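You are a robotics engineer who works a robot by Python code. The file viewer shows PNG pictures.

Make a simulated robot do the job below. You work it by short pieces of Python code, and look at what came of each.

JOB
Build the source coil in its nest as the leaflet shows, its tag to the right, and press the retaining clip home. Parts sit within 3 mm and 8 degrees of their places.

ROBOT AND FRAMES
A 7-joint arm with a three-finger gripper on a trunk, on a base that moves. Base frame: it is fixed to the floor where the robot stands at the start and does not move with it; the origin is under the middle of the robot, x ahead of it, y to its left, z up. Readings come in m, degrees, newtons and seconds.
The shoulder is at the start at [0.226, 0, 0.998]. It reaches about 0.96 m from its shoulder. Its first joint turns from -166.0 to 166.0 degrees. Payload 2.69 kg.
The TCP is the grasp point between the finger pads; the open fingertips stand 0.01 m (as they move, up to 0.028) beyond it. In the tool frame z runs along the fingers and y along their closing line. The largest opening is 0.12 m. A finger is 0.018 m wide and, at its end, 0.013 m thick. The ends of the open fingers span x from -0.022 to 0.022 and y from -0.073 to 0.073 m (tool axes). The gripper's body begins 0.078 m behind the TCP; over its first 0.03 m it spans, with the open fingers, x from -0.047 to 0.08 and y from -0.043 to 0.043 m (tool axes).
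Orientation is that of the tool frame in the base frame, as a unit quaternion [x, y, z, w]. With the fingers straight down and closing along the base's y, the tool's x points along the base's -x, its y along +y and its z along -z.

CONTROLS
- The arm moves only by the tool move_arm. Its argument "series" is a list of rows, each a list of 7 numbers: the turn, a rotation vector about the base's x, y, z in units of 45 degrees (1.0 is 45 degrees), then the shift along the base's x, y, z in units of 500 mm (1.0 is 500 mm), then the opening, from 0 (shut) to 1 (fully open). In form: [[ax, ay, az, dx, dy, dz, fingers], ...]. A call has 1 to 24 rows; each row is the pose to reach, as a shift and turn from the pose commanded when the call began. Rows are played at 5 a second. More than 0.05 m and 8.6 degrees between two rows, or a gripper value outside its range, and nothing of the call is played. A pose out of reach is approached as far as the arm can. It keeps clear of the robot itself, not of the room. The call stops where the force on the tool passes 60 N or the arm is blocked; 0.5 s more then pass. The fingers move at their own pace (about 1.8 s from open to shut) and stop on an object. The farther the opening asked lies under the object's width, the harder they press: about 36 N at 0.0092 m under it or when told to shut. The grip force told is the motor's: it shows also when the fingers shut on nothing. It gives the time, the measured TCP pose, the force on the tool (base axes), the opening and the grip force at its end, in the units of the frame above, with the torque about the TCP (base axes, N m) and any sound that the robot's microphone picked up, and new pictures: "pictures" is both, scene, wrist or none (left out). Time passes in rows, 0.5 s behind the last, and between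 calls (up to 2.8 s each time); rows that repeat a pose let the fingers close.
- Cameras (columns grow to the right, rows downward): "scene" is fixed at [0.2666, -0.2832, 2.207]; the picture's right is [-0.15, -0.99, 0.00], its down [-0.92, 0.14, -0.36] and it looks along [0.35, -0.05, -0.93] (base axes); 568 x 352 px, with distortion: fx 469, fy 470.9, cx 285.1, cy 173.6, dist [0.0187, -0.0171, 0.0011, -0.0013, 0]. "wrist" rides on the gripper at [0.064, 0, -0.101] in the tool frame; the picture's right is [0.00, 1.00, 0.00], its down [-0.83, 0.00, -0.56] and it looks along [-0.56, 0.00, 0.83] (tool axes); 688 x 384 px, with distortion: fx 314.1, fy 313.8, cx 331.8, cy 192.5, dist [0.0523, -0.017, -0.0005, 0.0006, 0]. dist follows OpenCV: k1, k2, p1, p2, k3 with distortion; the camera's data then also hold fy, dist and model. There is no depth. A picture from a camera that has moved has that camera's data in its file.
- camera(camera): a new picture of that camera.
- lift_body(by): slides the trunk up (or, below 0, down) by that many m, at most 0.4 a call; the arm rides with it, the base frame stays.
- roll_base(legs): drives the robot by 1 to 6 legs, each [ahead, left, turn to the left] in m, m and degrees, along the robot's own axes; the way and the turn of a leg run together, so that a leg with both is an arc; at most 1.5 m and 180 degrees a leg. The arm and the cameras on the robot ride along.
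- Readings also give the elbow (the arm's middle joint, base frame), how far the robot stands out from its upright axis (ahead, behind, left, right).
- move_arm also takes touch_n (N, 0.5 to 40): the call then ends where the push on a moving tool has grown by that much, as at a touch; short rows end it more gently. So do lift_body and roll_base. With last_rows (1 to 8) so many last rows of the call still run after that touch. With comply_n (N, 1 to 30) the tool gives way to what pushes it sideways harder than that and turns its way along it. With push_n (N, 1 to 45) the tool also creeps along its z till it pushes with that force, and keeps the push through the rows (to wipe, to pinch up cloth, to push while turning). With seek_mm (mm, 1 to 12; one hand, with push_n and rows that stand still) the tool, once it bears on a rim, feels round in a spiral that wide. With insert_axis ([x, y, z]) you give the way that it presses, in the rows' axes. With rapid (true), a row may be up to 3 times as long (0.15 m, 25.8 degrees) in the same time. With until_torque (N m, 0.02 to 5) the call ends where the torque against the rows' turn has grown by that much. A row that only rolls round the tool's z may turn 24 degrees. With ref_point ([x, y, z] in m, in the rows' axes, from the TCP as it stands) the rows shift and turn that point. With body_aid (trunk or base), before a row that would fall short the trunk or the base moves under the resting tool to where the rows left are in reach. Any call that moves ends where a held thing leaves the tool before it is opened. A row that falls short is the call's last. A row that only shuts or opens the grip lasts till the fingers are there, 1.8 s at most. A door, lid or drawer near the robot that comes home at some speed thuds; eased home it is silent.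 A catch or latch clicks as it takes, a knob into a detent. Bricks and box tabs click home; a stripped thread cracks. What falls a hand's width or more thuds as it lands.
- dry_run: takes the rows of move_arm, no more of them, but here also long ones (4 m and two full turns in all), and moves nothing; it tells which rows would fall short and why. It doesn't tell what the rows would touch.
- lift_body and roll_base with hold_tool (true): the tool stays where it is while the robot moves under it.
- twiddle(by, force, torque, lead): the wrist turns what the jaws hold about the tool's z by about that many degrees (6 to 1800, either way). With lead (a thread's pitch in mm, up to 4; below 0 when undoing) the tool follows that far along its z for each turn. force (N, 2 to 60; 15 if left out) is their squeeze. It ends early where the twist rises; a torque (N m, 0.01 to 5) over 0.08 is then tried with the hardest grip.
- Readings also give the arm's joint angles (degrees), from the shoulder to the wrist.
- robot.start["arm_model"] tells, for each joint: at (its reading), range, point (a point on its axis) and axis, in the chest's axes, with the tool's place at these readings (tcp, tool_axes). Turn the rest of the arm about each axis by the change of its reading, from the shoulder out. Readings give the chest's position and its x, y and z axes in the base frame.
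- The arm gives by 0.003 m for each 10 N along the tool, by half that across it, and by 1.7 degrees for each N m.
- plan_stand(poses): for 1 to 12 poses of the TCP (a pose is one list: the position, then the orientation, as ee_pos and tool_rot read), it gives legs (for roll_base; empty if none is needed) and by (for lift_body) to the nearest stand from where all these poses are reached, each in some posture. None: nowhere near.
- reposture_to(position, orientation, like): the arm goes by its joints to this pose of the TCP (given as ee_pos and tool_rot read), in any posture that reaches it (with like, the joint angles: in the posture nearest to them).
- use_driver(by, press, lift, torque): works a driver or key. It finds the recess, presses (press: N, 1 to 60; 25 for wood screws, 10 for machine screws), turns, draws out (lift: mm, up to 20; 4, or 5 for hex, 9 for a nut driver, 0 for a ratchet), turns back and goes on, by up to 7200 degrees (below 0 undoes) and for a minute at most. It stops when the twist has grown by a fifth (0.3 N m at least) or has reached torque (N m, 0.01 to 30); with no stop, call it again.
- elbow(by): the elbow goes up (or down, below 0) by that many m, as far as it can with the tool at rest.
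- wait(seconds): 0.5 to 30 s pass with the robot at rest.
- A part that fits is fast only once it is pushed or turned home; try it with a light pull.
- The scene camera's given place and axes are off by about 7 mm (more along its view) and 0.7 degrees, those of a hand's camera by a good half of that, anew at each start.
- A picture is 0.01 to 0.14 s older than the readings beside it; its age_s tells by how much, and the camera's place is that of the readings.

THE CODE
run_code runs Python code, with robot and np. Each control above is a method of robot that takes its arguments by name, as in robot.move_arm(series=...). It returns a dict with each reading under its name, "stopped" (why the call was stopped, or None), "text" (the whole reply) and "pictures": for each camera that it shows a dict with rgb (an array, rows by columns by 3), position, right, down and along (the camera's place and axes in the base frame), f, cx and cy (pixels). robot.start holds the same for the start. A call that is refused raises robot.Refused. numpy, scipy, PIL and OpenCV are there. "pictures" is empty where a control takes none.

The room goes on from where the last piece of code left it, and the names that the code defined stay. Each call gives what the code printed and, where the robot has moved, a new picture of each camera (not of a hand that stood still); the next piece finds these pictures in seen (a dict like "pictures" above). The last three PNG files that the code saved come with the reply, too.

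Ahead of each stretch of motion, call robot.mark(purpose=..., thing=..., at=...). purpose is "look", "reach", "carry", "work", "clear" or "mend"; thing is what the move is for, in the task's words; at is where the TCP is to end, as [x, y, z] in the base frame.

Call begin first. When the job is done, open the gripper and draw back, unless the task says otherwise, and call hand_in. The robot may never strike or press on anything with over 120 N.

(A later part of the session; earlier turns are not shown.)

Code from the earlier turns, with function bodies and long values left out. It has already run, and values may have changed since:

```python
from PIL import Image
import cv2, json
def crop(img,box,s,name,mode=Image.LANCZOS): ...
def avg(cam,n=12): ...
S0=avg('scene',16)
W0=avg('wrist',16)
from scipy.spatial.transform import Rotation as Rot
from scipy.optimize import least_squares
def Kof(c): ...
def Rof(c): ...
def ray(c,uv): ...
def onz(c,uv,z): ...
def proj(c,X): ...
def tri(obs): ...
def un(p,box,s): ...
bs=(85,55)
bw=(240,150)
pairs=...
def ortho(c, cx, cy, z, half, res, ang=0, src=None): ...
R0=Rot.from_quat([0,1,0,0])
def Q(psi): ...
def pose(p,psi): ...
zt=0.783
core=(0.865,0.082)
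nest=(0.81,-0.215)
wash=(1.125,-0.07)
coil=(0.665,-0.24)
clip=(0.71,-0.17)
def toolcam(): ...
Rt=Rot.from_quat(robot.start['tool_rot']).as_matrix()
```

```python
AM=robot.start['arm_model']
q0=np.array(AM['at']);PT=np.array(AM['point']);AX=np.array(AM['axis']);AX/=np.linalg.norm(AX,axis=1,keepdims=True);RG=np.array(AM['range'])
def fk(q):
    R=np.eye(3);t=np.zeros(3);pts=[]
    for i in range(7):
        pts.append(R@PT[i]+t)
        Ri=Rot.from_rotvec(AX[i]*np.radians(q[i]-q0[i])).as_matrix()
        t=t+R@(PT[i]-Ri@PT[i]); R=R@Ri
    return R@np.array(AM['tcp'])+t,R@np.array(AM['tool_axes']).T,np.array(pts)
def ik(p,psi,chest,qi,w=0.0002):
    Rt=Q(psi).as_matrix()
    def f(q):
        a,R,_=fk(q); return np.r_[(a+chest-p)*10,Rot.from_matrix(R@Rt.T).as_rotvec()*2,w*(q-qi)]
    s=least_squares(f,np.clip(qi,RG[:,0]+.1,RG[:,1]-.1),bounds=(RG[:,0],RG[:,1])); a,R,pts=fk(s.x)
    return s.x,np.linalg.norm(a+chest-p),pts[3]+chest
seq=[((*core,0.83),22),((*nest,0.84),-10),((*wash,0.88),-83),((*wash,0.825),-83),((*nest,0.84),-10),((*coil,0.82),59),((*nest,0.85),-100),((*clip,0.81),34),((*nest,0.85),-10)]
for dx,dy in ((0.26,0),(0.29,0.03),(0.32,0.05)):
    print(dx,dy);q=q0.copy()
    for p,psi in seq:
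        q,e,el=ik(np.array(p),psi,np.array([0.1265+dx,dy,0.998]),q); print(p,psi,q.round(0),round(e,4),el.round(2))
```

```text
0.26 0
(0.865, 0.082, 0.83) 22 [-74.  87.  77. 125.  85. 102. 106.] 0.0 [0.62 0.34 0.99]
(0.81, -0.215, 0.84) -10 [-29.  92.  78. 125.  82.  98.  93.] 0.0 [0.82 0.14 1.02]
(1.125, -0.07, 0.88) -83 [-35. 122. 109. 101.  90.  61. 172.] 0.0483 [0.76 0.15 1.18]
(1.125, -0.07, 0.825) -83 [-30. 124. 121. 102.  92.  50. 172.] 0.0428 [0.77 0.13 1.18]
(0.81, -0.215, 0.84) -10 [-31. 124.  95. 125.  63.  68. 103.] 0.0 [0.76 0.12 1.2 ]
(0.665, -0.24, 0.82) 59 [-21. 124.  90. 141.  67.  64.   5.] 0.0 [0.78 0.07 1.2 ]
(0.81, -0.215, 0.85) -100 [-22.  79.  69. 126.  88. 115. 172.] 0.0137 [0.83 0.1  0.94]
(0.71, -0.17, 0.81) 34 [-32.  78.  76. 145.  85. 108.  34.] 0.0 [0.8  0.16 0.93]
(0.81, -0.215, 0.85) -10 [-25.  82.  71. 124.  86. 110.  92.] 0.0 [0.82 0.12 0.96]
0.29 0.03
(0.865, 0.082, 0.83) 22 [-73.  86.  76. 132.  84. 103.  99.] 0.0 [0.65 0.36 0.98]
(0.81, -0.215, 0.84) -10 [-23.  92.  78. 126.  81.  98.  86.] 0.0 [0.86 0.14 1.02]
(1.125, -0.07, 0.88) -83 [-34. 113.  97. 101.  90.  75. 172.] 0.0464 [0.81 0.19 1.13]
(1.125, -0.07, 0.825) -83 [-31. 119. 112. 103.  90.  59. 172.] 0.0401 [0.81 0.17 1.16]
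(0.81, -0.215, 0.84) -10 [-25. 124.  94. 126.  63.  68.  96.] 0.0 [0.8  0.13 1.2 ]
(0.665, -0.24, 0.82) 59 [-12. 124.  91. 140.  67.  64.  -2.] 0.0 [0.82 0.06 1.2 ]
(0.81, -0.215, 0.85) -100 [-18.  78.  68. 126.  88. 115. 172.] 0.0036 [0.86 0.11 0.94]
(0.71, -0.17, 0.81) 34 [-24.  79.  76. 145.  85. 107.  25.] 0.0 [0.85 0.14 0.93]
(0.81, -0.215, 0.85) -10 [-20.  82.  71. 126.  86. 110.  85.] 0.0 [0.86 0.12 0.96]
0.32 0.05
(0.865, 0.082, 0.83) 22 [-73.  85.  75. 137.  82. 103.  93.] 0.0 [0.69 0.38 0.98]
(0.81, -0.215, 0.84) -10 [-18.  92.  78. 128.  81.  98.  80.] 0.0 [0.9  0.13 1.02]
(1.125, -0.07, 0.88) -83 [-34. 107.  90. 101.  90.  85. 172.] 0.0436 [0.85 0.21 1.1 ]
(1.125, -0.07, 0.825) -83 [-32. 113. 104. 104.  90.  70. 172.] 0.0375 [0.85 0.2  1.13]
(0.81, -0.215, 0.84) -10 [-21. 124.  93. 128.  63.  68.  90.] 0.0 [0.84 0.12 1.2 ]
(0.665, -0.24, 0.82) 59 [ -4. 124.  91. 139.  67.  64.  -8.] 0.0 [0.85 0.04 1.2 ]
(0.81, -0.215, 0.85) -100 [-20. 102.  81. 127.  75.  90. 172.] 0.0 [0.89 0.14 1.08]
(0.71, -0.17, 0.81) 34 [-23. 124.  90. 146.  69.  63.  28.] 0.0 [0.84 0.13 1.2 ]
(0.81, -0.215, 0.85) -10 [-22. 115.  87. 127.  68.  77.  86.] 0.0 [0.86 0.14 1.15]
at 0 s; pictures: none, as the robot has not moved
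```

```python
seq=[((*core,0.83),22),((*nest,0.84),-10),((*wash,0.88),97),((*wash,0.815),97),((*nest,0.84),-10),((*coil,0.81),59),((*nest,0.88),-100),((*nest,0.83),-100),((*clip,0.81),34),((*nest,0.85),-10)]
for dx,dy in ((0.28,0.10),(0.30,0.12),(0.30,0.16)):
    print(dx,dy)
    for p,psi in seq:
        qi=np.array([-30,100,75,120,75,95,np.clip(70-psi,-160,160)])
        q,e,el=ik(np.array(p),psi,np.array([0.1265+dx,dy,0.998]),qi); print(p,psi,q.round(0),round(e,4),el.round(2))
```

```text
0.28 0.1
(0.865, 0.082, 0.83) 22 [-62.  91.  79. 131.  82.  98.  89.] 0.0 [0.7  0.4  1.01]
(0.81, -0.215, 0.84) -10 [-12.  98.  83. 115.  80.  93.  86.] 0.0 [0.86 0.14 1.05]
(1.125, -0.07, 0.88) 97 [-16.  99.  85.  63.  85.  99.  36.] 0.0 [0.86 0.17 1.06]
(1.125, -0.07, 0.815) 97 [-18.  94.  88.  66.  87.  94.  35.] 0.0 [0.86 0.17 1.03]
(0.81, -0.215, 0.84) -10 [-12.  98.  83. 115.  80.  93.  86.] 0.0 [0.86 0.14 1.05]
(0.665, -0.24, 0.81) 59 [  0.  97.  86. 128.  81.  89.  -8.] 0.0 [0.86 0.06 1.05]
(0.81, -0.215, 0.88) -100 [ -6.  82.  66. 114.  88. 115. 172.] 0.0028 [0.87 0.11 0.96]
(0.81, -0.215, 0.83) -100 [-10.  84.  75. 117.  90. 106. 172.] 0.004 [0.87 0.13 0.97]
(0.71, -0.17, 0.81) 34 [-15.  97.  84. 135.  81.  90.  26.] 0.0 [0.86 0.16 1.04]
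(0.81, -0.215, 0.85) -10 [-12.  98.  82. 115.  79.  94.  86.] 0.0 [0.86 0.14 1.06]
0.3 0.12
(0.865, 0.082, 0.83) 22 [-60.  91.  78. 134.  81.  97.  84.] 0.0 [0.73 0.42 1.01]
(0.81, -0.215, 0.84) -10 [ -9.  98.  83. 115.  80.  93.  83.] 0.0 [0.88 0.14 1.05]
(1.125, -0.07, 0.88) 97 [-16.  99.  84.  67.  84.  99.  31.] 0.0 [0.88 0.19 1.06]
(1.125, -0.07, 0.815) 97 [-18.  94.  88.  70.  87.  94.  30.] 0.0 [0.88 0.19 1.03]
(0.81, -0.215, 0.84) -10 [ -9.  98.  83. 115.  80.  93.  83.] 0.0 [0.88 0.14 1.05]
(0.665, -0.24, 0.81) 59 [  5.  98.  86. 126.  82.  89. -11.] 0.0 [0.88 0.05 1.05]
(0.81, -0.215, 0.88) -100 [ -7.  95.  75. 113.  79. 101. 172.] 0.0 [0.89 0.13 1.04]
(0.81, -0.215, 0.83) -100 [ -8.  93.  82. 115.  84.  96. 172.] 0.0 [0.89 0.14 1.02]
(0.71, -0.17, 0.81) 34 [-10.  97.  84. 134.  81.  89.  22.] 0.0 [0.88 0.15 1.05]
(0.81, -0.215, 0.85) -10 [ -9.  99.  82. 115.  79.  93.  83.] 0.0 [0.88 0.14 1.06]
0.3 0.16
(0.865, 0.082, 0.83) 22 [-53.  92.  79. 133.  81.  96.  78.] 0.0 [0.77 0.43 1.02]
(0.81, -0.215, 0.84) -10 [ -2.  98.  84. 109.  81.  93.  83.] 0.0 [0.88 0.14 1.05]
(1.125, -0.07, 0.88) 97 [-11.  99.  85.  63.  84.  99.  30.] 0.0 [0.88 0.19 1.06]
(1.125, -0.07, 0.815) 97 [-12.  94.  88.  66.  87.  94.  29.] 0.0 [0.88 0.2  1.03]
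(0.81, -0.215, 0.84) -10 [ -2.  98.  84. 109.  81.  93.  83.] 0.0 [0.88 0.14 1.05]
(0.665, -0.24, 0.81) 59 [ 11.  97.  87. 119.  82.  89.  -9.] 0.0 [0.87 0.06 1.04]
(0.81, -0.215, 0.88) -100 [ -1.  94.  76. 107.  82. 102. 172.] 0.0 [0.89 0.13 1.03]
(0.81, -0.215, 0.83) -100 [ -2.  92.  82. 109.  85.  97. 172.] 0.0 [0.89 0.14 1.02]
(0.71, -0.17, 0.81) 34 [ -3.  97.  85. 128.  82.  89.  22.] 0.0 [0.89 0.15 1.04]
(0.81, -0.215, 0.85) -10 [ -2.  99.  83. 108.  80.  94.  83.] 0.0 [0.88 0.14 1.06]
at 0 s; pictures: none, as the robot has not moved
```

```python
dx,dy=0.33,0.13
for p,psi in seq:
    qi=np.array([-30,100,75,120,75,95,np.clip(70-psi,-160,160)])
    q,e,el=ik(np.array(p),psi,np.array([0.1265+dx,dy,0.998]),qi); print(p,psi,q.round(0),round(e,4),el.round(2))
robot.mark(purpose="reach",thing="core",at=[0.815,-0.042,1.084])
r=robot.roll_base(legs=[[0.33,0.13,0]]); print(r['text'])
last=r
W1=avg('wrist',10)
print({a:b for a,b in W1.items() if a not in('rgb','f64')})
crop(W1['rgb'],(0,0,688,384),2,'a.png')
```

```text
(0.865, 0.082, 0.83) 22 [-60.  91.  77. 139.  80.  98.  79.] 0.0 [0.76 0.43 1.01]
(0.81, -0.215, 0.84) -10 [ -6.  98.  83. 117.  79.  92.  78.] 0.0 [0.91 0.13 1.05]
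(1.125, -0.07, 0.88) 97 [-19.  99.  83.  75.  83.  99.  26.] 0.0 [0.9  0.21 1.06]
(1.125, -0.07, 0.815) 97 [-20.  94.  87.  78.  86.  93.  25.] 0.0 [0.91 0.22 1.03]
(0.81, -0.215, 0.84) -10 [ -6.  98.  83. 117.  79.  92.  78.] 0.0 [0.91 0.13 1.05]
(0.665, -0.24, 0.81) 59 [ 10.  98.  86. 126.  81.  88. -15.] 0.0 [0.9  0.03 1.05]
(0.81, -0.215, 0.88) -100 [ -6. 101.  79. 115.  75.  95. 168.] 0.0 [0.91 0.13 1.07]
(0.81, -0.215, 0.83) -100 [ -6.  97.  84. 118.  81.  92. 168.] 0.0 [0.92 0.13 1.05]
(0.71, -0.17, 0.81) 34 [ -5.  98.  84. 135.  81.  88.  16.] 0.0 [0.91 0.13 1.05]
(0.81, -0.215, 0.85) -10 [ -6.  99.  82. 117.  78.  93.  78.] 0.0 [0.91 0.13 1.06]
time_s: 2.5
ee_pos: [0.8147, -0.0401, 1.0844]
tool_rot: [0.0, 1.0, 0.001, 0.0]
contact_force: [-0.5, 0.8, -0.2]
moment: [0.01, 0.0, 0.01]
grip_width: 0.1199
grip_force: 0.1
joint angles: [-30.1, 110.4, 47.8, 114.8, 50.1, 115.2, 78.1]
elbow: [0.8543, 0.2759, 1.1441]
trunk travel left (down, up): [-0.575, 0.038]
robot x, y, heading: [0.3299, 0.1295, 0.0]
stands out: [0.596, 0.306, 0.306, 0.306]
chest position: [0.4557, 0.1315, 0.9976]
chest axes: [[1.0, 0.0, -0.0003], [0.0, 1.0, -0.0002], [0.0003, 0.0002, 1.0]]
{'position': array([ 0.7504, -0.0417,  1.1854]), 'right': array([-0.0054,  1.    , -0.0005]), 'down': array([0.8314, 0.0048, 0.5557]), 'along': array([ 0.5557,  0.0026, -0.8314]), 'f': 314.1, 'cx': 331.8, 'cy': 192.5, 'fy': 313.8, 'dist': array([ 0.0523, -0.017 , -0.0005,  0.0006,  0.    ]), 'model': 'radial', 'age_s': 0.021}
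at 3 s; pictures: scene, wrist, a.png
```

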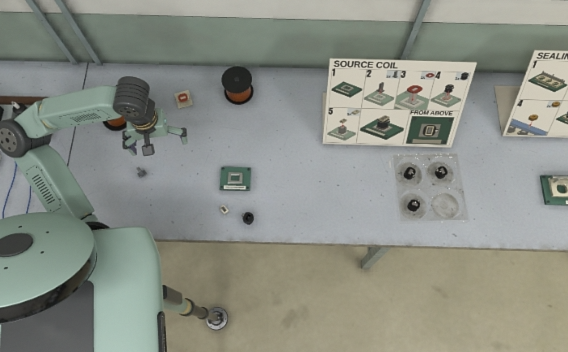

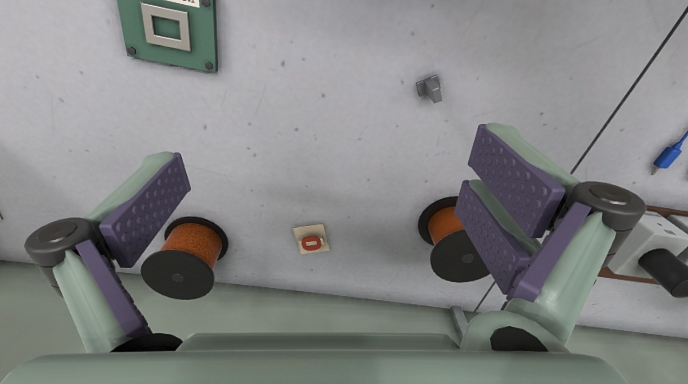

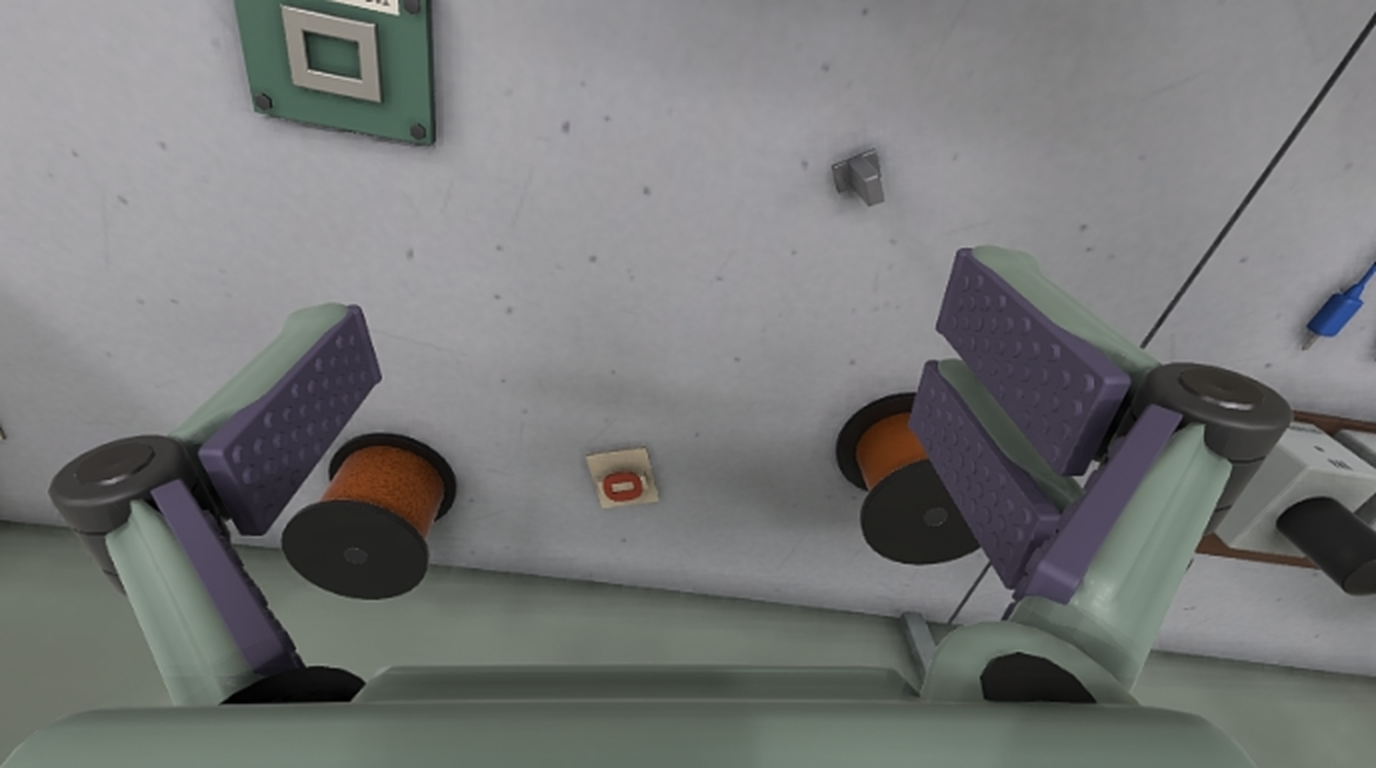

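```python
from scipy import ndimage as ndi
def specks(c,thr=5,s=1.2):
    im=c['f64'] if 'f64' in c else c['rgb'].astype(float)
    g=im.mean(2); bg=cv2.medianBlur(np.clip(g,0,255).astype(np.uint8),21).astype(float); bg=ndi.gaussian_filter(bg,2)
    ch=np.abs(im[...,2]-im[...,1]-4)+np.abs(im[...,0]-im[...,1])
    ok=(ndi.gaussian_filter(ch,1)<11)&(bg>105)&(g>70)
    ok=ndi.binary_erosion(ok,iterations=6)
    d=ndi.gaussian_filter(g,s*2.5)-ndi.gaussian_filter(g,s)
    mx=(d==ndi.maximum_filter(d,7))&(d>thr*0.4)&ok
    out=[]
    for v,u in zip(*np.nonzero(mx)):
        if u<6 or v<6 or u>g.shape[1]-7 or v>g.shape[0]-7: continue
        w=np.clip(d[v-4:v+5,u-4:u+5]-0.35*d[v,u],0,None); yy,xx=np.mgrid[-4:5,-4:5]
        out.append((u+(w*xx).sum()/w.sum(),v+(w*yy).sum()/w.sum(),d[v,u]))
    return np.array(out)
sp0=specks(W0);sp1=specks(W1);print(len(sp0),len(sp1))
for z in (0.77,0.775,0.78,0.785,0.79,0.795):
    a=onz(W0,sp0[:,:2],z);b=onz(W1,sp1[:,:2],z)
    D=np.linalg.norm(a[:,None]-b[None],axis=2); m=D.min(1)<0.006
    print(z,m.sum(),(b[D.argmin(1)]-a)[m].mean(0),(b[D.argmin(1)]-a)[m].std(0))
crop(W1['rgb'],(400,60,460,115),16,'a.png',Image.BICUBIC)
crop(W1['rgb'],(280,212,345,267),16,'b.png',Image.BICUBIC)
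crop(W1['rgb'],(110,0,230,80),10,'c.png',Image.BICUBIC)
```

```text
83 95
0.77 2 [-0.0024 -0.0012  0.    ] [0.0035 0.001  0.    ]
0.775 2 [0.0016 0.0004 0.    ] [0.0034 0.001  0.    ]
0.78 3 [-0.0018  0.001   0.    ] [0.003  0.0015 0.    ]
0.785 32 [-0.0036 -0.0011 -0.    ] [0.0013 0.0012 0.    ]
0.79 31 [0.0004 0.0005 0.    ] [0.001 0.001 0.   ]
0.795 24 [0.0036 0.0015 0.    ] [0.0017 0.0012 0.    ]
at 3 s; pictures: a.png, b.png, c.png
```

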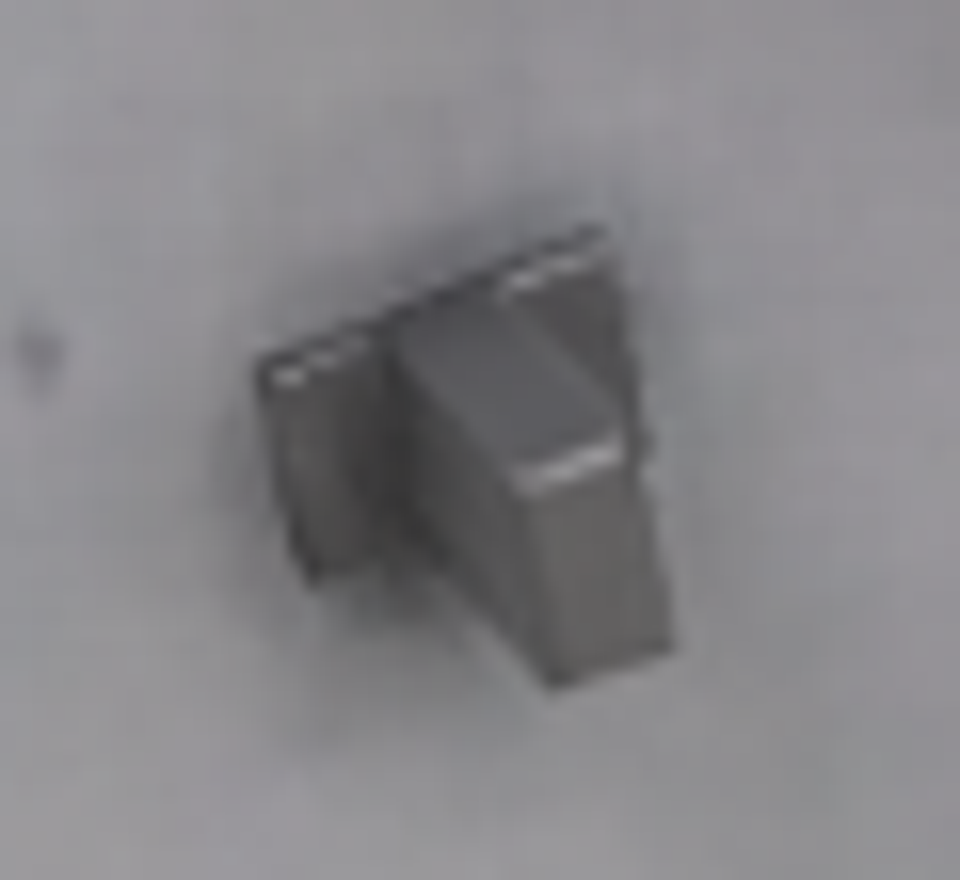

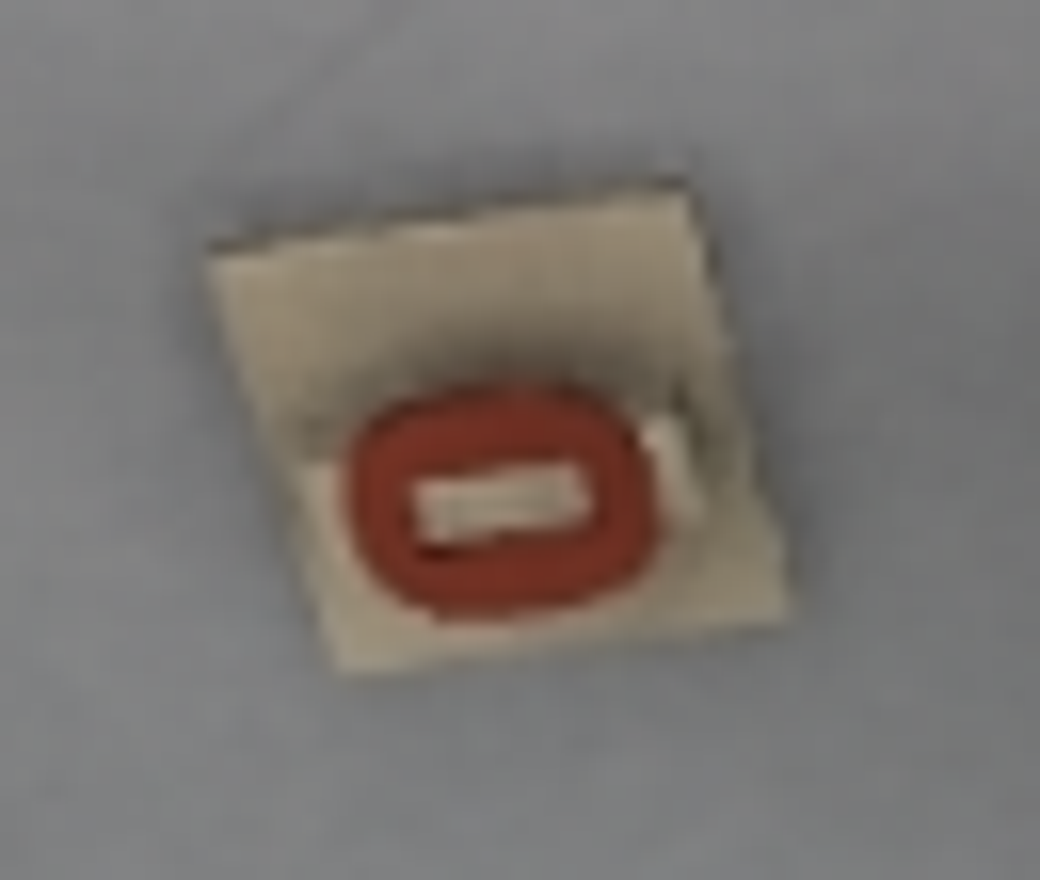

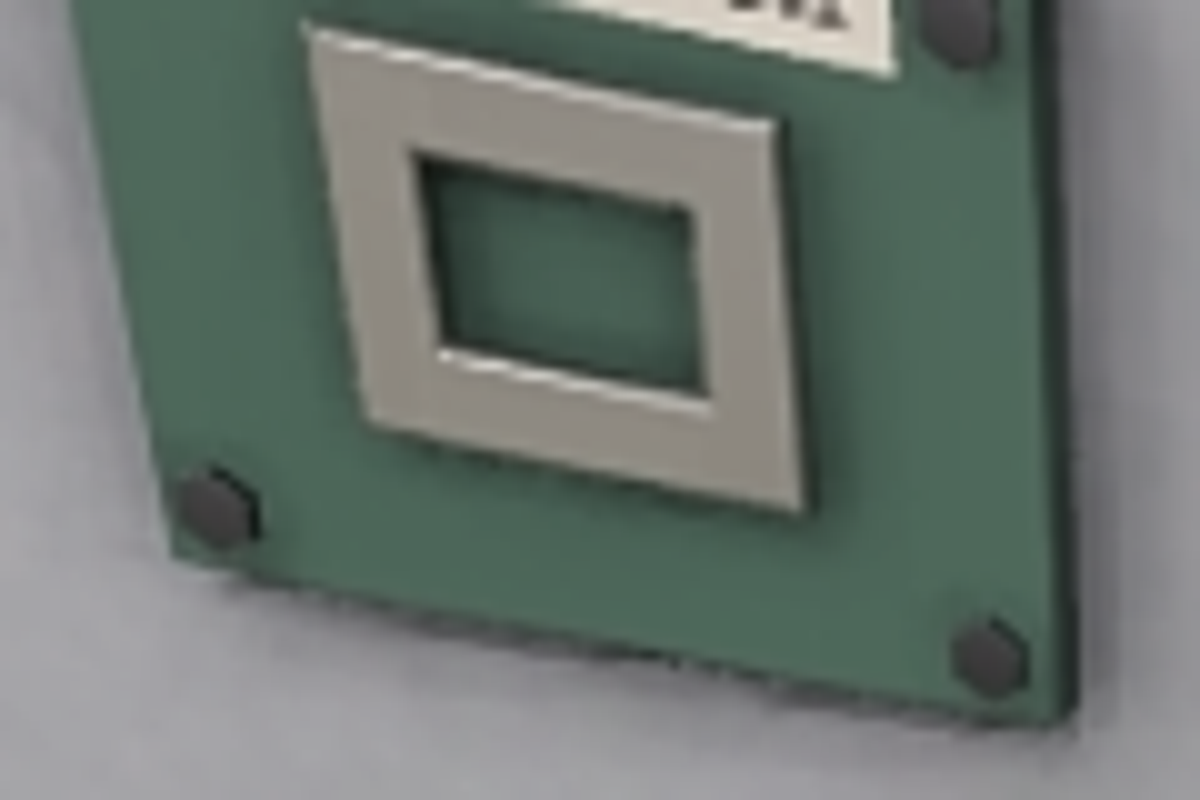

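```python
print(last['ee_pos'],last['tool_rot'],type(last['ee_pos']))
TCN_R=Rof(toolcam()); 
a=np.radians(33.9)
print(TCN_R)
for c,r in((W0,robot.start),(W1,last)):
    Rt=Rot.from_quat(r['tool_rot']).as_matrix(); print(Rt.T@(c['position']-r['ee_pos']),(Rt.T@Rof(c))[:,2])
crop(W0['rgb'],(450,255,500,305),18,'a.png',Image.BICUBIC)
crop(W0['rgb'],(270,220,345,275),16,'b.png',Image.BICUBIC)
crop(W0['rgb'],(262,162,352,222),14,'c.png',Image.BICUBIC)
```

```text
[0.8147, -0.0401, 1.0844] [0.0, 1.0, 0.001, 0.0] <class 'list'>
[[ 0.     -0.83   -0.5577]
 [ 1.      0.      0.    ]
 [ 0.     -0.5577  0.83  ]]
[ 0.0653 -0.0006 -0.1017] [-0.5561 -0.0006  0.8311]
[ 0.0643 -0.0014 -0.101 ] [-0.5557  0.0009  0.8314]
at 3 s; pictures: a.png, b.png, c.png
```

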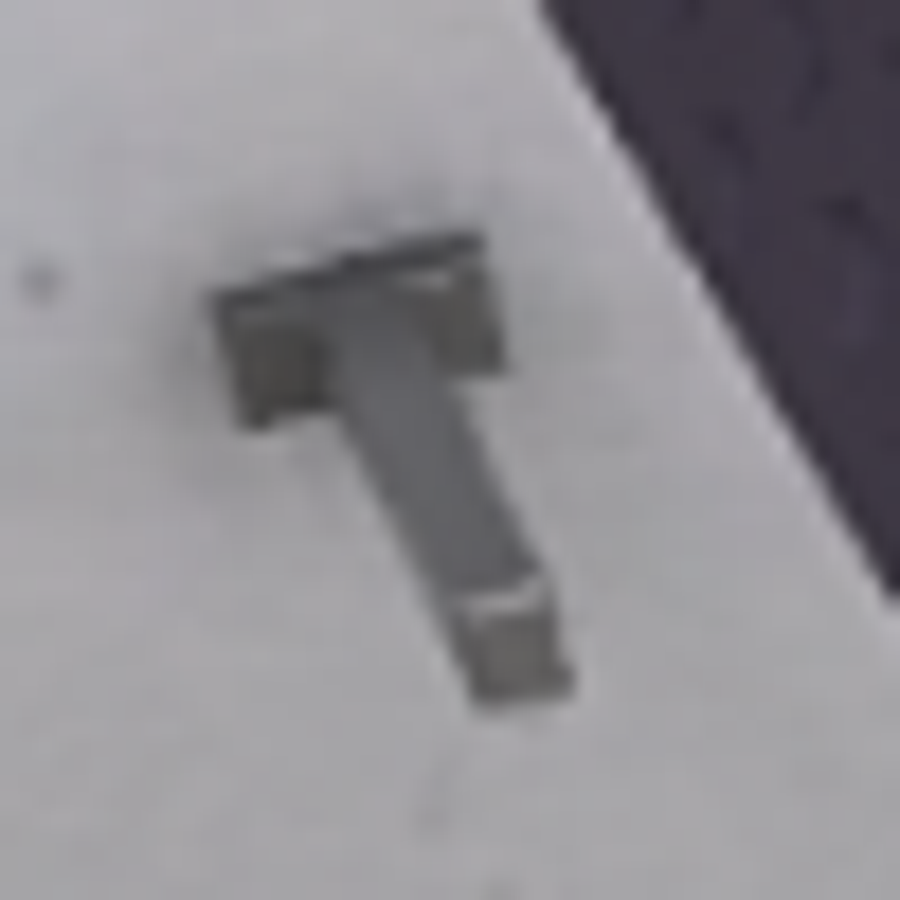

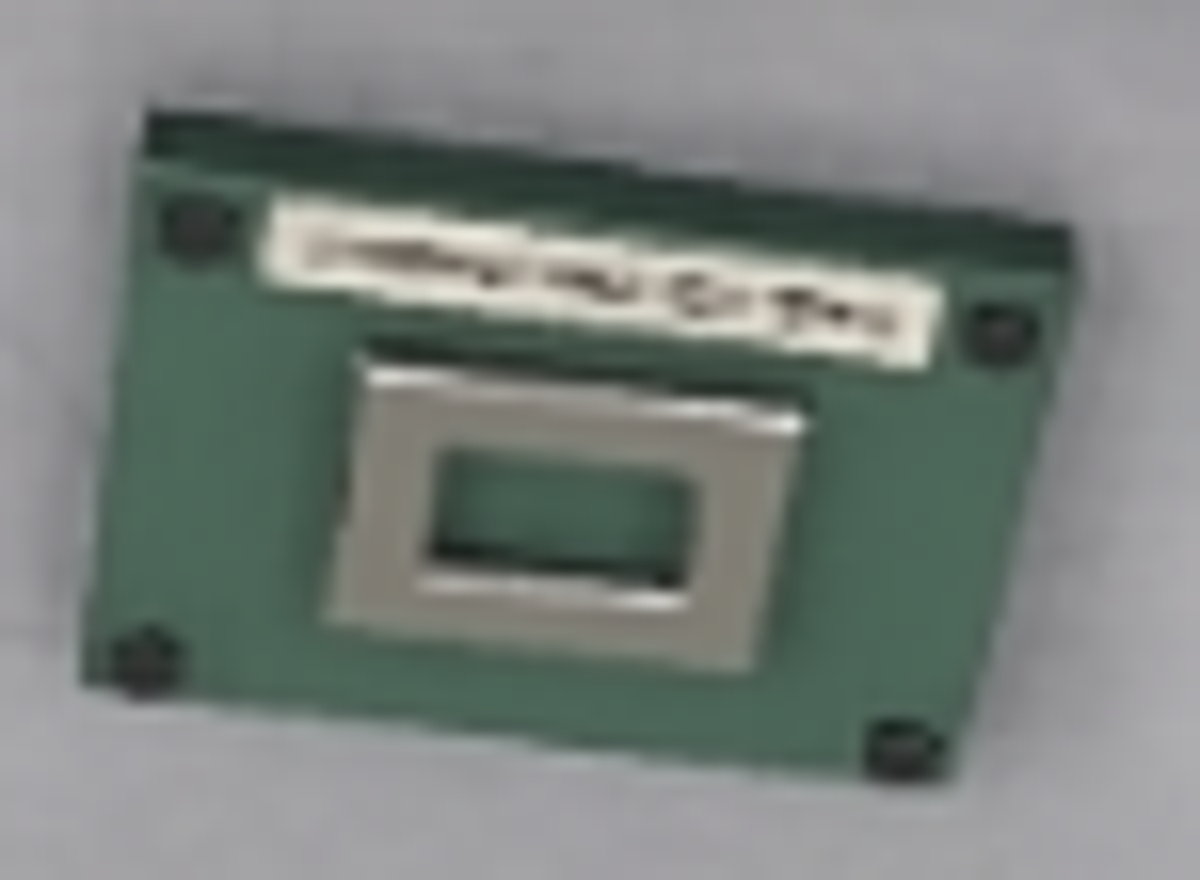

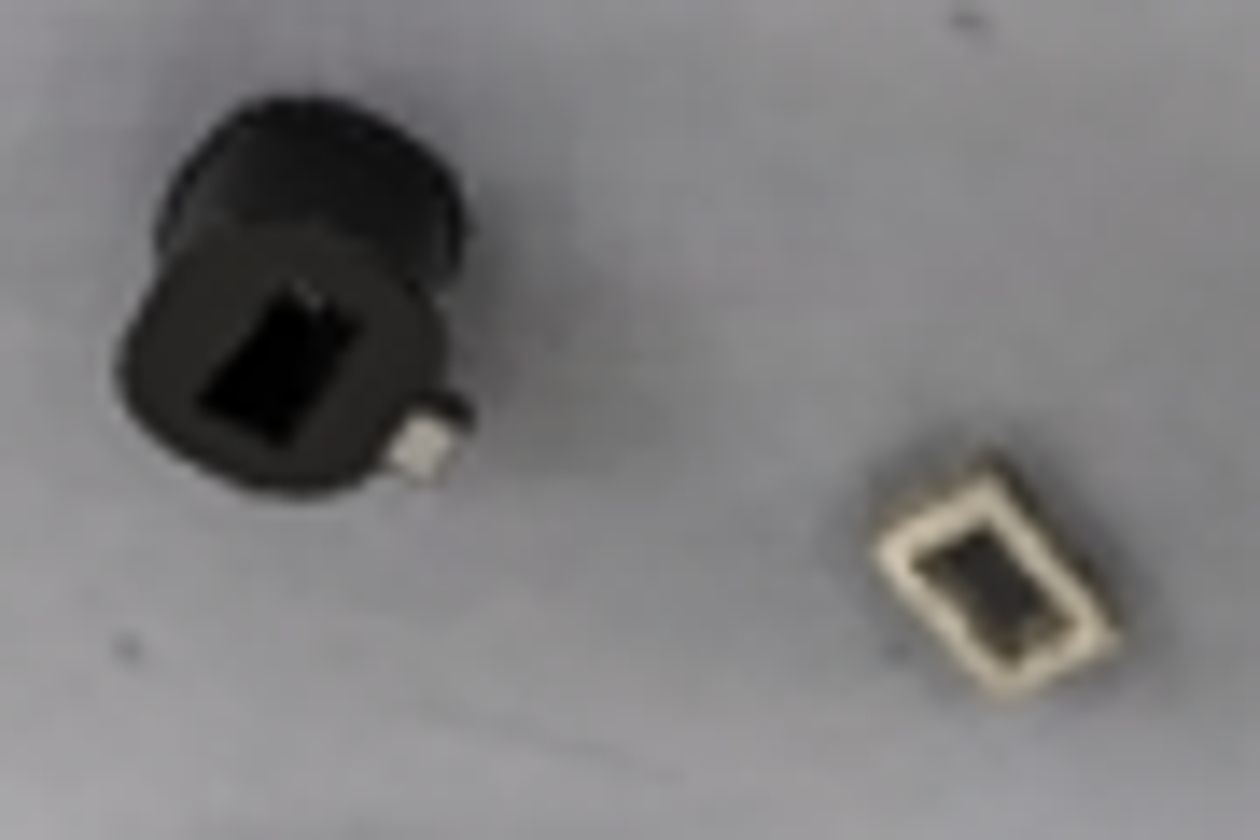

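```python
from scipy.sparse import lil_matrix
an=np.radians(33.77)
RN=np.array([[0,1,0],[-np.cos(an),0,-np.sin(an)],[-np.sin(an),0,np.cos(an)]]).T
PN=np.array([0.0643,0,-0.101])
INT=dict(f=314.1,fy=313.8,cx=331.8,cy=192.5,dist=np.array(W0['dist']))
def mk(p,R,c=None):
    d=dict(INT); d.update(position=np.array(p),right=R[:,0],down=R[:,1],along=R[:,2])
    if c is not None:
        d['rgb']=c['rgb']
        if 'f64' in c: d['f64']=c['f64']
    return d
def pj(p,R,X):
    Y=(X-p)@R; x=Y[:,0]/Y[:,2]; y=Y[:,1]/Y[:,2]; k1,k2,p1,p2,k3=INT['dist']; r2=x*x+y*y; f=1+k1*r2+k2*r2*r2
    return np.c_[INT['f']*(x*f+2*p1*x*y+p2*(r2+2*x*x))+INT['cx'],INT['fy']*(y*f+p1*(r2+2*y*y)+2*p2*x*y)+INT['cy']]
tipX=np.array([[.009,-.06,.01],[-.009,-.06,.01],[.022,.06,.01],[.004,.06,.01],[-.004,.06,.01],[-.022,.06,.01]])
tipU=np.array([un((803,180),(80,130),8),un((890,478),(80,130),8),un((235,87),(440,110),6),un((167,333),(440,110),6),un((138,422),(440,110),6),un((83,622),(440,110),6)])
print(pj(PN,RN,tipX)-tipU)
def f(x):
    return np.r_[(pj(PN+x[:3],RN@Rot.from_rotvec(x[3:]).as_matrix(),tipX)-tipU).ravel()/1.0,x[:3]/0.003,x[3:]/0.006]
s=least_squares(f,np.zeros(6));print(s.x[:3],np.degrees(s.x[3:]),s.fun[:12].round(1))
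```

```text
[[-3.0947 -0.2032]
 [-1.9885  1.3267]
 [18.4649 -4.6988]
 [16.0557 -1.8429]
 [15.5528  0.5543]
 [14.1014  1.8998]]
[ 0.0041  0.0025 -0.007 ] [-0.0102  0.1391 -0.2125] [-0.2  0.5 -0.1 -0.2  0.2 -0.3 -0.1 -0.6  0.2  0.7  0.2  0. ]
at 3 s; pictures: none, as the robot has not moved
```

```python
views=[]
def addview(c,r,cmd=None,sp=None):
    Rc=Rof(c); Rt1=Rc@RN.T; p1=np.array(c['position'])-Rt1@PN
    Rt2=Rot.from_quat(r['tool_rot']).as_matrix(); p2=np.array(r['ee_pos'])
    Rm=Rot.from_matrix([Rt1,Rt2]).mean().as_matrix(); pm=(p1+p2)/2
    v=dict(c=c,R=Rm,p=pm,p1=p1,p2=p2,R1=Rt1,R2=Rt2,cmd=cmd,r=r,sp=specks(c) if sp is None else sp,d=np.zeros(6),obs={})
    views.append(v); return v
HE=s.x.copy(); ZT=0.795; LM=np.zeros((0,2))
def he(x=None):
    x=HE if x is None else x
    return PN+x[:3],RN@Rot.from_rotvec(x[3:]).as_matrix()
def toolpose(v,d=None):
    d=v['d'] if d is None else d
    return v['p']+d[:3],Rot.from_rotvec(d[3:]).as_matrix()@v['R']
def cam(v):
    p,R=toolpose(v); ph,Rh=he(); return mk(p+R@ph,R@Rh,v['c'])
def tcam(v):
    ph,Rh=he(); return mk(ph,Rh,v['c'])
def associate(tol=0.0015,verbose=True):
    global LM
    pts=[];own=[]
    for i,v in enumerate(views):
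        v['obs']={}
        if len(v['sp'])==0: continue
        X=onz(cam(v),v['sp'][:,:2],ZT)[:,:2]
        for j,x in enumerate(X):
            if 0.55<x[0]<1.27 and -0.5<x[1]<0.35: pts.append(x);own.append((i,j))
    pts=np.array(pts); used=np.zeros(len(pts),bool); L=[]
    for a in np.argsort([-views[i]['sp'][j,2] for i,j in own]):
        if used[a]: continue
        dd=np.linalg.norm(pts-pts[a],axis=1); g={}
        for b in np.argsort(dd):
            if dd[b]>tol: break
            if not used[b] and own[b][0] not in g: g[own[b][0]]=b
        if len(g)>=2:
            for i,b in g.items(): used[b]=True; views[i]['obs'][len(L)]=own[b][1]
            L.append(pts[list(g.values())].mean(0))
    LM=np.array(L)
    if verbose: print('landmarks',len(LM),[len(v['obs']) for v in views])
extra=[]
def ba(verbose=True):
    global HE,ZT,LM
    n=len(views);m=len(LM)
    x0=np.r_[HE,ZT,np.concatenate([v['d'] for v in views]),LM.ravel()]
    ids=[np.array(list(v['obs'].keys()),int) for v in views]; uv=[v['sp'][list(v['obs'].values()),:2] if len(v['obs']) else np.zeros((0,2)) for v in views]
    def f(x):
        ph,Rh=he(x[:6]); L=np.c_[x[7+6*n:].reshape(-1,2),np.full(m,x[6])]
        o=[x[:3]/0.005,x[3:6]/0.007,(pj(ph,Rh,tipX)-tipU).ravel()/1.0]
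        for i,v in enumerate(views):
            d=x[7+6*i:13+6*i]; p,R=toolpose(v,d)
            o.append(d[:3]/v.get('sp_p',0.0005)); o.append(d[3:]/v.get('sp_r',0.0012))
            e=(pj(p+R@ph,R@Rh,L[ids[i]])-uv[i]).ravel()/0.35
            o.append(np.sign(e)*np.sqrt(4*np.log1p(e*e/4)))
        for ex in extra: o.append(ex(x))
        return np.concatenate(o)
    N=len(f(x0)); Sp=lil_matrix((N,len(x0)),dtype=int); Sp[:18,:6]=1; k=18
    for i,v in enumerate(views):
        Sp[k:k+6,7+6*i:13+6*i]=1;k+=6
        for l in ids[i]:
            Sp[k:k+2,:7]=1;Sp[k:k+2,7+6*i:13+6*i]=1;Sp[k:k+2,7+6*n+2*l:9+6*n+2*l]=1;k+=2
    Sp[k:,:7+6*n]=1
    from scipy.optimize._numdiff import approx_derivative,group_columns
    Sp=Sp.tocsr(); gr=group_columns(Sp); x=x0.copy(); lam=1e-6
    for it in range(25):
        r_=f(x); J=approx_derivative(f,x,method='2-point',abs_step=1e-7,sparsity=(Sp,gr),f0=r_).toarray(); H=J.T@J; g=J.T@r_
        while True:
            dx=-np.linalg.solve(H+lam*np.diag(np.diag(H))+1e-6*np.eye(len(x)),g)
            if (f(x+dx)**2).sum()<=(r_**2).sum() or lam>1e3: break
            lam*=10
        x=x+dx; lam=max(lam/10,1e-9)
        if np.abs(dx[:7+6*n]).max()<3e-6: break
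    HE=x[:6];ZT=x[6];LM=x[7+6*n:].reshape(-1,2)
    for i,v in enumerate(views): v['d']=x[7+6*i:13+6*i]
    sd=np.sqrt(np.diag(np.linalg.inv(H+1e-6*np.eye(len(x)))))
    if verbose:
        print('HE mm',(HE[:3]*1e3).round(2),'deg',np.degrees(HE[3:]).round(2),'ZT',round(ZT,4),'sd',(sd[:3]*1e3).round(2),np.degrees(sd[3:6]).round(2),round(sd[6]*1e3,2))
        for i,v in enumerate(views):
            if i<len(views)-4 and verbose!=2: continue
            c=cam(v); e=pj(c['position'],Rof(c),np.c_[LM,np.full(m,ZT)][ids[i]])-uv[i]
            print(i,len(e),'med px',np.median(np.linalg.norm(e,axis=1)).round(2) if len(e) else None,(v['d'][:3]*1e3).round(2),np.degrees(v['d'][3:]).round(2))
v0=addview(W0,robot.start); v1=addview(W1,last)
for v in (v0,v1): v['sp_p']=0.001; v['sp_r']=0.002
ZT=0.796
associate(0.005);ba();associate(0.002);ba()
C0,C1=cam(v0),cam(v1)
def T(a,b): 
    X,e=tri([(C0,a),(C1,b)]); print(X,e); return X
b0=(450,255);b1=(400,60)
print('core top');ct=[T(un(a,b0,18),un(b,b1,16)) for a,b in(((455,608),(515,478)),((548,590),(625,447)),((578,692),(675,655)),((478,716),(552,692)))]
print('foot');cf=[T(un(a,b0,18),un(b,b1,16)) for a,b in(((215,322),(262,382)),((490,265),(610,250)),((245,436),(315,588)))]
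print('pocket');b0=(270,220);b1=(110,0)
pk=[T(un(a,b0,16),un(b,b1,10)) for a,b in(((440,442),(410,150)),((705,470),(695,207)),((686,606),(712,410)),((418,582),(440,355)))]
print('frame');fr=[T(un(a,b0,16),un(b,b1,10)) for a,b in(((362,370),(305,28)),((808,420),(778,122)),((755,672),(805,515)),((325,620),(368,420)))]
print('plate');[T(un(a,b0,16),un(b,b1,10)) for a,b in(((78,685),(172,555)),((950,785),(1055,722)))]
```

```text
landmarks 29 [29, 29]
HE mm [ 4.59  2.23 -6.87] deg [-0.21  0.22 -0.17] ZT 0.799 sd [0.45 0.49 0.43] [0.18 0.16 0.13] 2.0
0 29 med px 0.12 [ 0.07 -0.18 -0.13] [ 0.03 -0.02  0.  ]
1 29 med px 0.07 [-0.07  0.18  0.13] [-0.01  0.01 -0.02]
landmarks 27 [27, 27]
HE mm [ 4.52  2.23 -6.92] deg [-0.17  0.22 -0.17] ZT 0.7989 sd [0.45 0.49 0.43] [0.18 0.16 0.13] 2.0
0 27 med px 0.09 [ 0.08 -0.2  -0.06] [ 0.04 -0.02 -0.  ]
1 27 med px 0.06 [-0.08  0.2   0.06] [-0.02  0.01 -0.01]
core top
[0.8456 0.0722 0.8403] [array([ 0.16, -0.01]), array([-0.23,  0.07])]
[0.8435 0.0799 0.8399] [array([-0.14,  0.01]), array([ 0.21, -0.06])]
[0.8577 0.0863 0.84  ] [array([-0.16,  0.01]), array([ 0.23, -0.07])]
[0.8601 0.0776 0.841 ] [array([ 0.06, -0.  ]), array([-0.09,  0.03])]
foot
[0.849  0.0639 0.8031] [array([ 0.07, -0.01]), array([-0.1 ,  0.03])]
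[0.8394 0.0877 0.8041] [array([-0.,  0.]), array([ 0.01, -0.  ])]
[0.864  0.0699 0.8044] [array([ 0.15, -0.02]), array([-0.21,  0.07])]
pocket
[ 0.7803 -0.225   0.8129] [array([-0.04,  0.02]), array([ 0.06, -0.03])]
[ 0.7849 -0.1978  0.812 ] [array([ 0.04, -0.02]), array([-0.07,  0.03])]
[ 0.8037 -0.2005  0.8131] [array([-0.12,  0.08]), array([ 0.2 , -0.09])]
[ 0.7992 -0.2279  0.8138] [array([ 0.14, -0.09]), array([-0.24,  0.11])]
frame
[ 0.7699 -0.2321  0.8131] [array([ 0.09, -0.06]), array([-0.15,  0.06])]
[ 0.777  -0.1869  0.8128] [array([ 0.08, -0.04]), array([-0.13,  0.06])]
[ 0.814  -0.1934  0.8126] [array([-0.11,  0.07]), array([ 0.18, -0.09])]
[ 0.8058 -0.2382  0.8127] [array([ 0.15, -0.11]), array([-0.27,  0.12])]
plate
[ 0.8206 -0.2665  0.808 ] [array([ 0.04, -0.03]), array([-0.06,  0.03])]
[ 0.8364 -0.1725  0.8078] [array([-0.03,  0.02]), array([ 0.05, -0.02])]
at 3 s; pictures: none, as the robot has not moved
```

```python
from scipy.special import comb
def yaw(R): return np.degrees(np.arctan2(-R[1,0],-R[0,0]))
def tilt(R): return np.degrees(R[:2,2])
cur=dict(p=toolpose(v1)[0],R=toolpose(v1)[1],g=0.12)
def plan(p1,psi1=None,g1=None,ctrl=(),step=0.04,astep=7.5,n=None,rwin=(0,1),gwin=(0,1),dpsi=None,R1=None):
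    p0=cur['p'];R0_=cur['R'];g0=cur['g'];g1=g0 if g1 is None else g1
    if R1 is not None: rv=Rot.from_matrix(R1@R0_.T).as_rotvec()
    elif psi1 is None: rv=np.zeros(3)
    else: rv=Rot.from_matrix(Q(psi1).as_matrix()@R0_.T).as_rotvec()
    Cp=np.array([p0,*ctrl,p1],float); k=len(Cp)-1
    tt=np.linspace(0,1,400); B=np.array([comb(k,i)*tt**i*(1-tt)**(k-i) for i in range(k+1)]).T@Cp
    L=np.r_[0,np.cumsum(np.linalg.norm(np.diff(B,axis=0),axis=1))]+tt*1e-9
    def ease(u): u=np.clip(u,0,1); return 0.45*u+0.55*u*u*(3-2*u)
    for m in ([n] if n else range(2,25)):
        u=np.arange(m+1)/m; s_=ease(u)*L[-1]
        Pp=np.array([np.interp(s_,L,B[:,i]) for i in range(3)]).T
        fr_=ease((u-rwin[0])/(rwin[1]-rwin[0])); fg=np.clip((u-gwin[0])/(gwin[1]-gwin[0]),0,1)
        if np.linalg.norm(np.diff(Pp,axis=0),axis=1).max()<=step and np.diff(fr_).max()*np.degrees(np.linalg.norm(rv))<=astep: break
    rows=[[*(rv*fr_[i]/np.radians(45)),*((Pp[i]-p0)/0.5),float(np.clip((g0+(g1-g0)*fg[i])/0.12,0,1))] for i in range(1,m+1)]
    return [list(map(float,r)) for r in rows]
def brief(r):
    print({k:r[k] for k in r if k not in('text','pictures','chest axes','stands out','trunk travel left (down, up)','robot x, y, heading','arm_model')})
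def run(rows,**kw):
    global last
    r=robot.move_arm(series=rows,**kw); last=r; brief(r)
    e=np.array(rows[-1]); pe=cur['p']+e[3:6]*0.5; Re=Rot.from_rotvec(e[:3]*np.radians(45)).as_matrix()@cur['R']
    if r['stopped'] or kw.get('push_n') or kw.get('comply_n'): pe=np.array(r['ee_pos']);Re=Rot.from_quat(r['tool_rot']).as_matrix(); print(r['text'][-400:])
    cur.update(p=pe,R=Re,g=e[6]*0.12); print('expected',pe,round(yaw(Re),2))
    return r
def look(n=8,tol=0.003,update=True):
    c=avg('wrist',n); v=addview(c,last,cmd=(cur['p'].copy(),cur['R'].copy()))
    associate(tol,False);ba(False);associate(0.0012);ba()
    p,R=toolpose(v); print('tool',p,'yaw',yaw(R).round(2),'tilt',tilt(R).round(2),'| p1',v['p1'],'p2',v['p2'],'cmd',cur['p'])
    if update: cur.update(p=p,R=R)
    return v
tgt=np.array([0.8517,0.079,0.895])
rows=plan(tgt,22,0.035,ctrl=[[0.8517,0.079,0.99]])
print(len(rows),robot.dry_run(series=rows)['text'])
robot.mark(purpose="reach",thing="core",at=[0.8517,0.079,0.843])
run(rows)
v2=look()
crop(v2['c']['rgb'],(0,0,688,384),2,'a.png')
```

```text
8 every row is in reach
{'stopped': None, 'time_s': 4.6, 'ee_pos': [0.8518, 0.08, 0.8957], 'tool_rot': [-0.189, 0.982, -0.002, -0.001], 'contact_force': [0.2, 0.9, -0.3], 'moment': [0.01, -0.01, 0.04], 'grip_width': 0.0346, 'grip_force': 0.1, 'joint angles': [-62.3, 102.9, 69.0, 137.3, 65.9, 94.0, 79.9], 'elbow': [0.7498, 0.424, 1.0893], "joints allow a turn about the tool's z of": [100.0, -90.0], 'chest position': [0.456, 0.1315, 0.9973]}
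expected [0.8517 0.079  0.895 ] 22.0
landmarks 45 [25, 45, 27]
HE mm [ 4.66  2.1  -6.83] deg [-0.23  0.26 -0.16] ZT 0.7985 sd [0.35 0.33 0.39] [0.12 0.1  0.12] 0.91
0 25 med px 0.1 [-0.06 -0.25 -0.32] [-0.    0.   -0.03]
1 45 med px 0.08 [0.08 0.19 0.01] [-0.05  0.02 -0.04]
2 27 med px 0.07 [-0.    0.01  0.08] [ 0.03 -0.01  0.02]
tool [0.8516 0.0796 0.8956] yaw 21.94 tilt [-0.04 -0.22] | p1 [0.8514 0.0792 0.8954] p2 [0.8518 0.08   0.8957] cmd [0.8517 0.079  0.895 ]
at 5 s; pictures: scene, wrist, a.png
```

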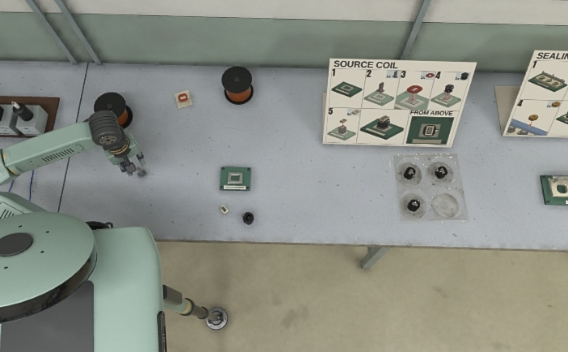

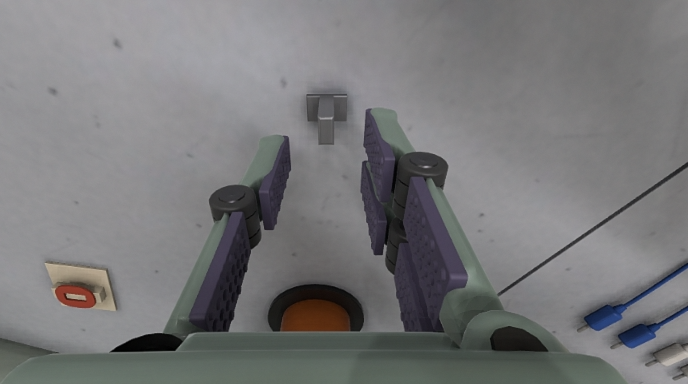

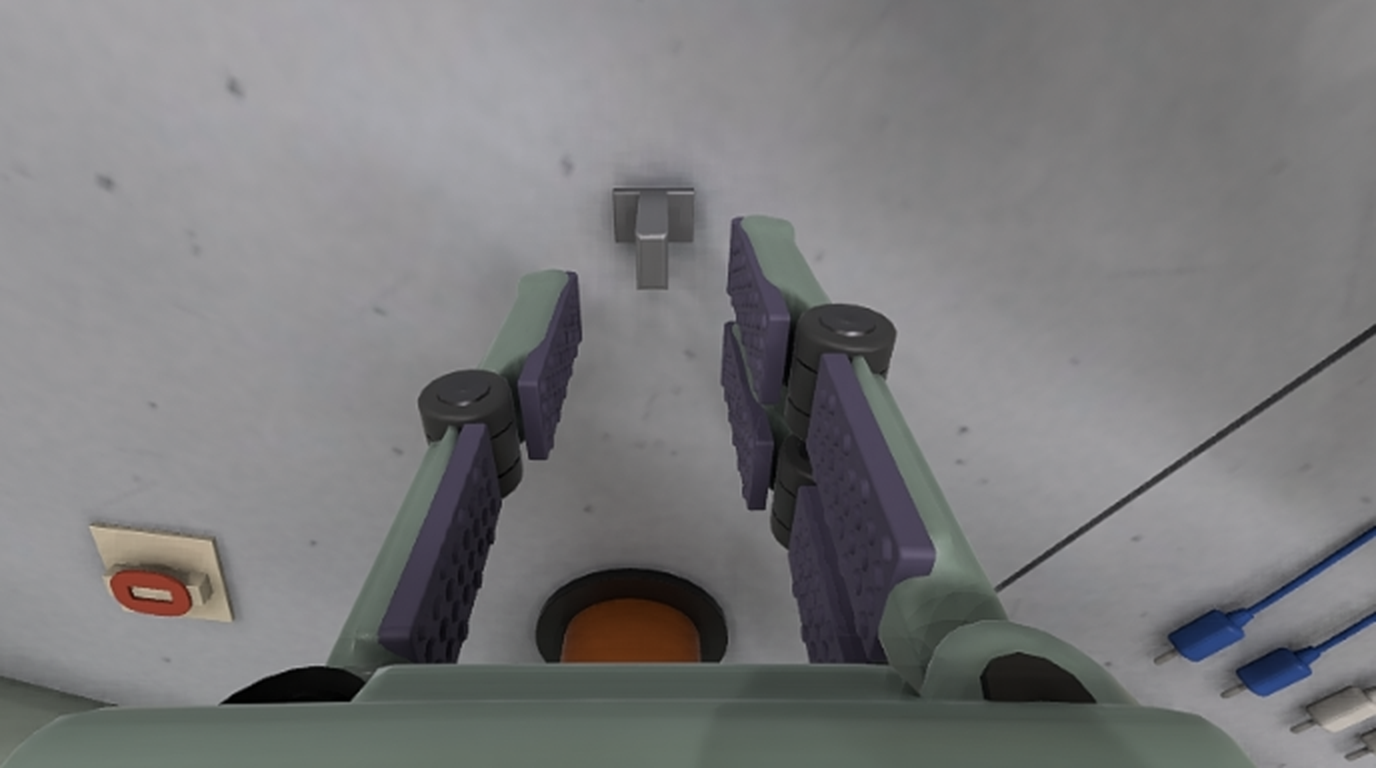

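```python
def rect(cx,cy,z,a,b,psi):
    t=np.radians(psi); ex=np.array([np.cos(t),np.sin(t),0]); ey=np.array([-np.sin(t),np.cos(t),0]); c=np.array([cx,cy,z])
    return np.array([c+sx*a/2*ex+sy*b/2*ey for sx,sy in((-1,-1),(-1,1),(1,1),(1,-1))])
def overlay(c,polys,box,s,name,gamma=1.0,closed=True):
    src=c['f64'] if 'f64' in c else c['rgb'].astype(float)
    src=np.clip(255*(src/255)**gamma,0,255).astype(np.uint8)
    im=np.array(Image.fromarray(src).crop(box).resize(((box[2]-box[0])*s,(box[3]-box[1])*s),Image.BICUBIC))
    cols=[(0,255,0),(255,255,0),(0,255,255),(255,0,255),(255,128,0),(255,255,255)]
    for i,Pg in enumerate(polys):
        uv=(proj(c,Pg)-box[:2]+.5)*s-.5
        cv2.polylines(im,[np.round(uv*16).astype(np.int32)],closed,cols[i%6],1,cv2.LINE_AA,4)
    Image.fromarray(im).save(name)
C2=cam(v2)
overlay(C2,[rect(.8517,.079,.840,.0155,.0085,22),rect(.8517,.079,.8035,.016,.0256,22)],(295,80,360,155),14,'a.png')
def tips(g,z): return [np.array([[.009,-g/2,z],[-.009,-g/2,z]]),np.array([[.022,g/2,z],[.004,g/2,z]]),np.array([[-.022,g/2,z],[-.004,g/2,z]])]
overlay(tcam(v2),tips(.0346,.028),(250,95,410,260),7,'b.png',0.8)
crop(C2['rgb'],(35,250,130,322),12,'c.png',Image.BICUBIC)
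```

```text
at 5 s; pictures: a.png, b.png, c.png
```

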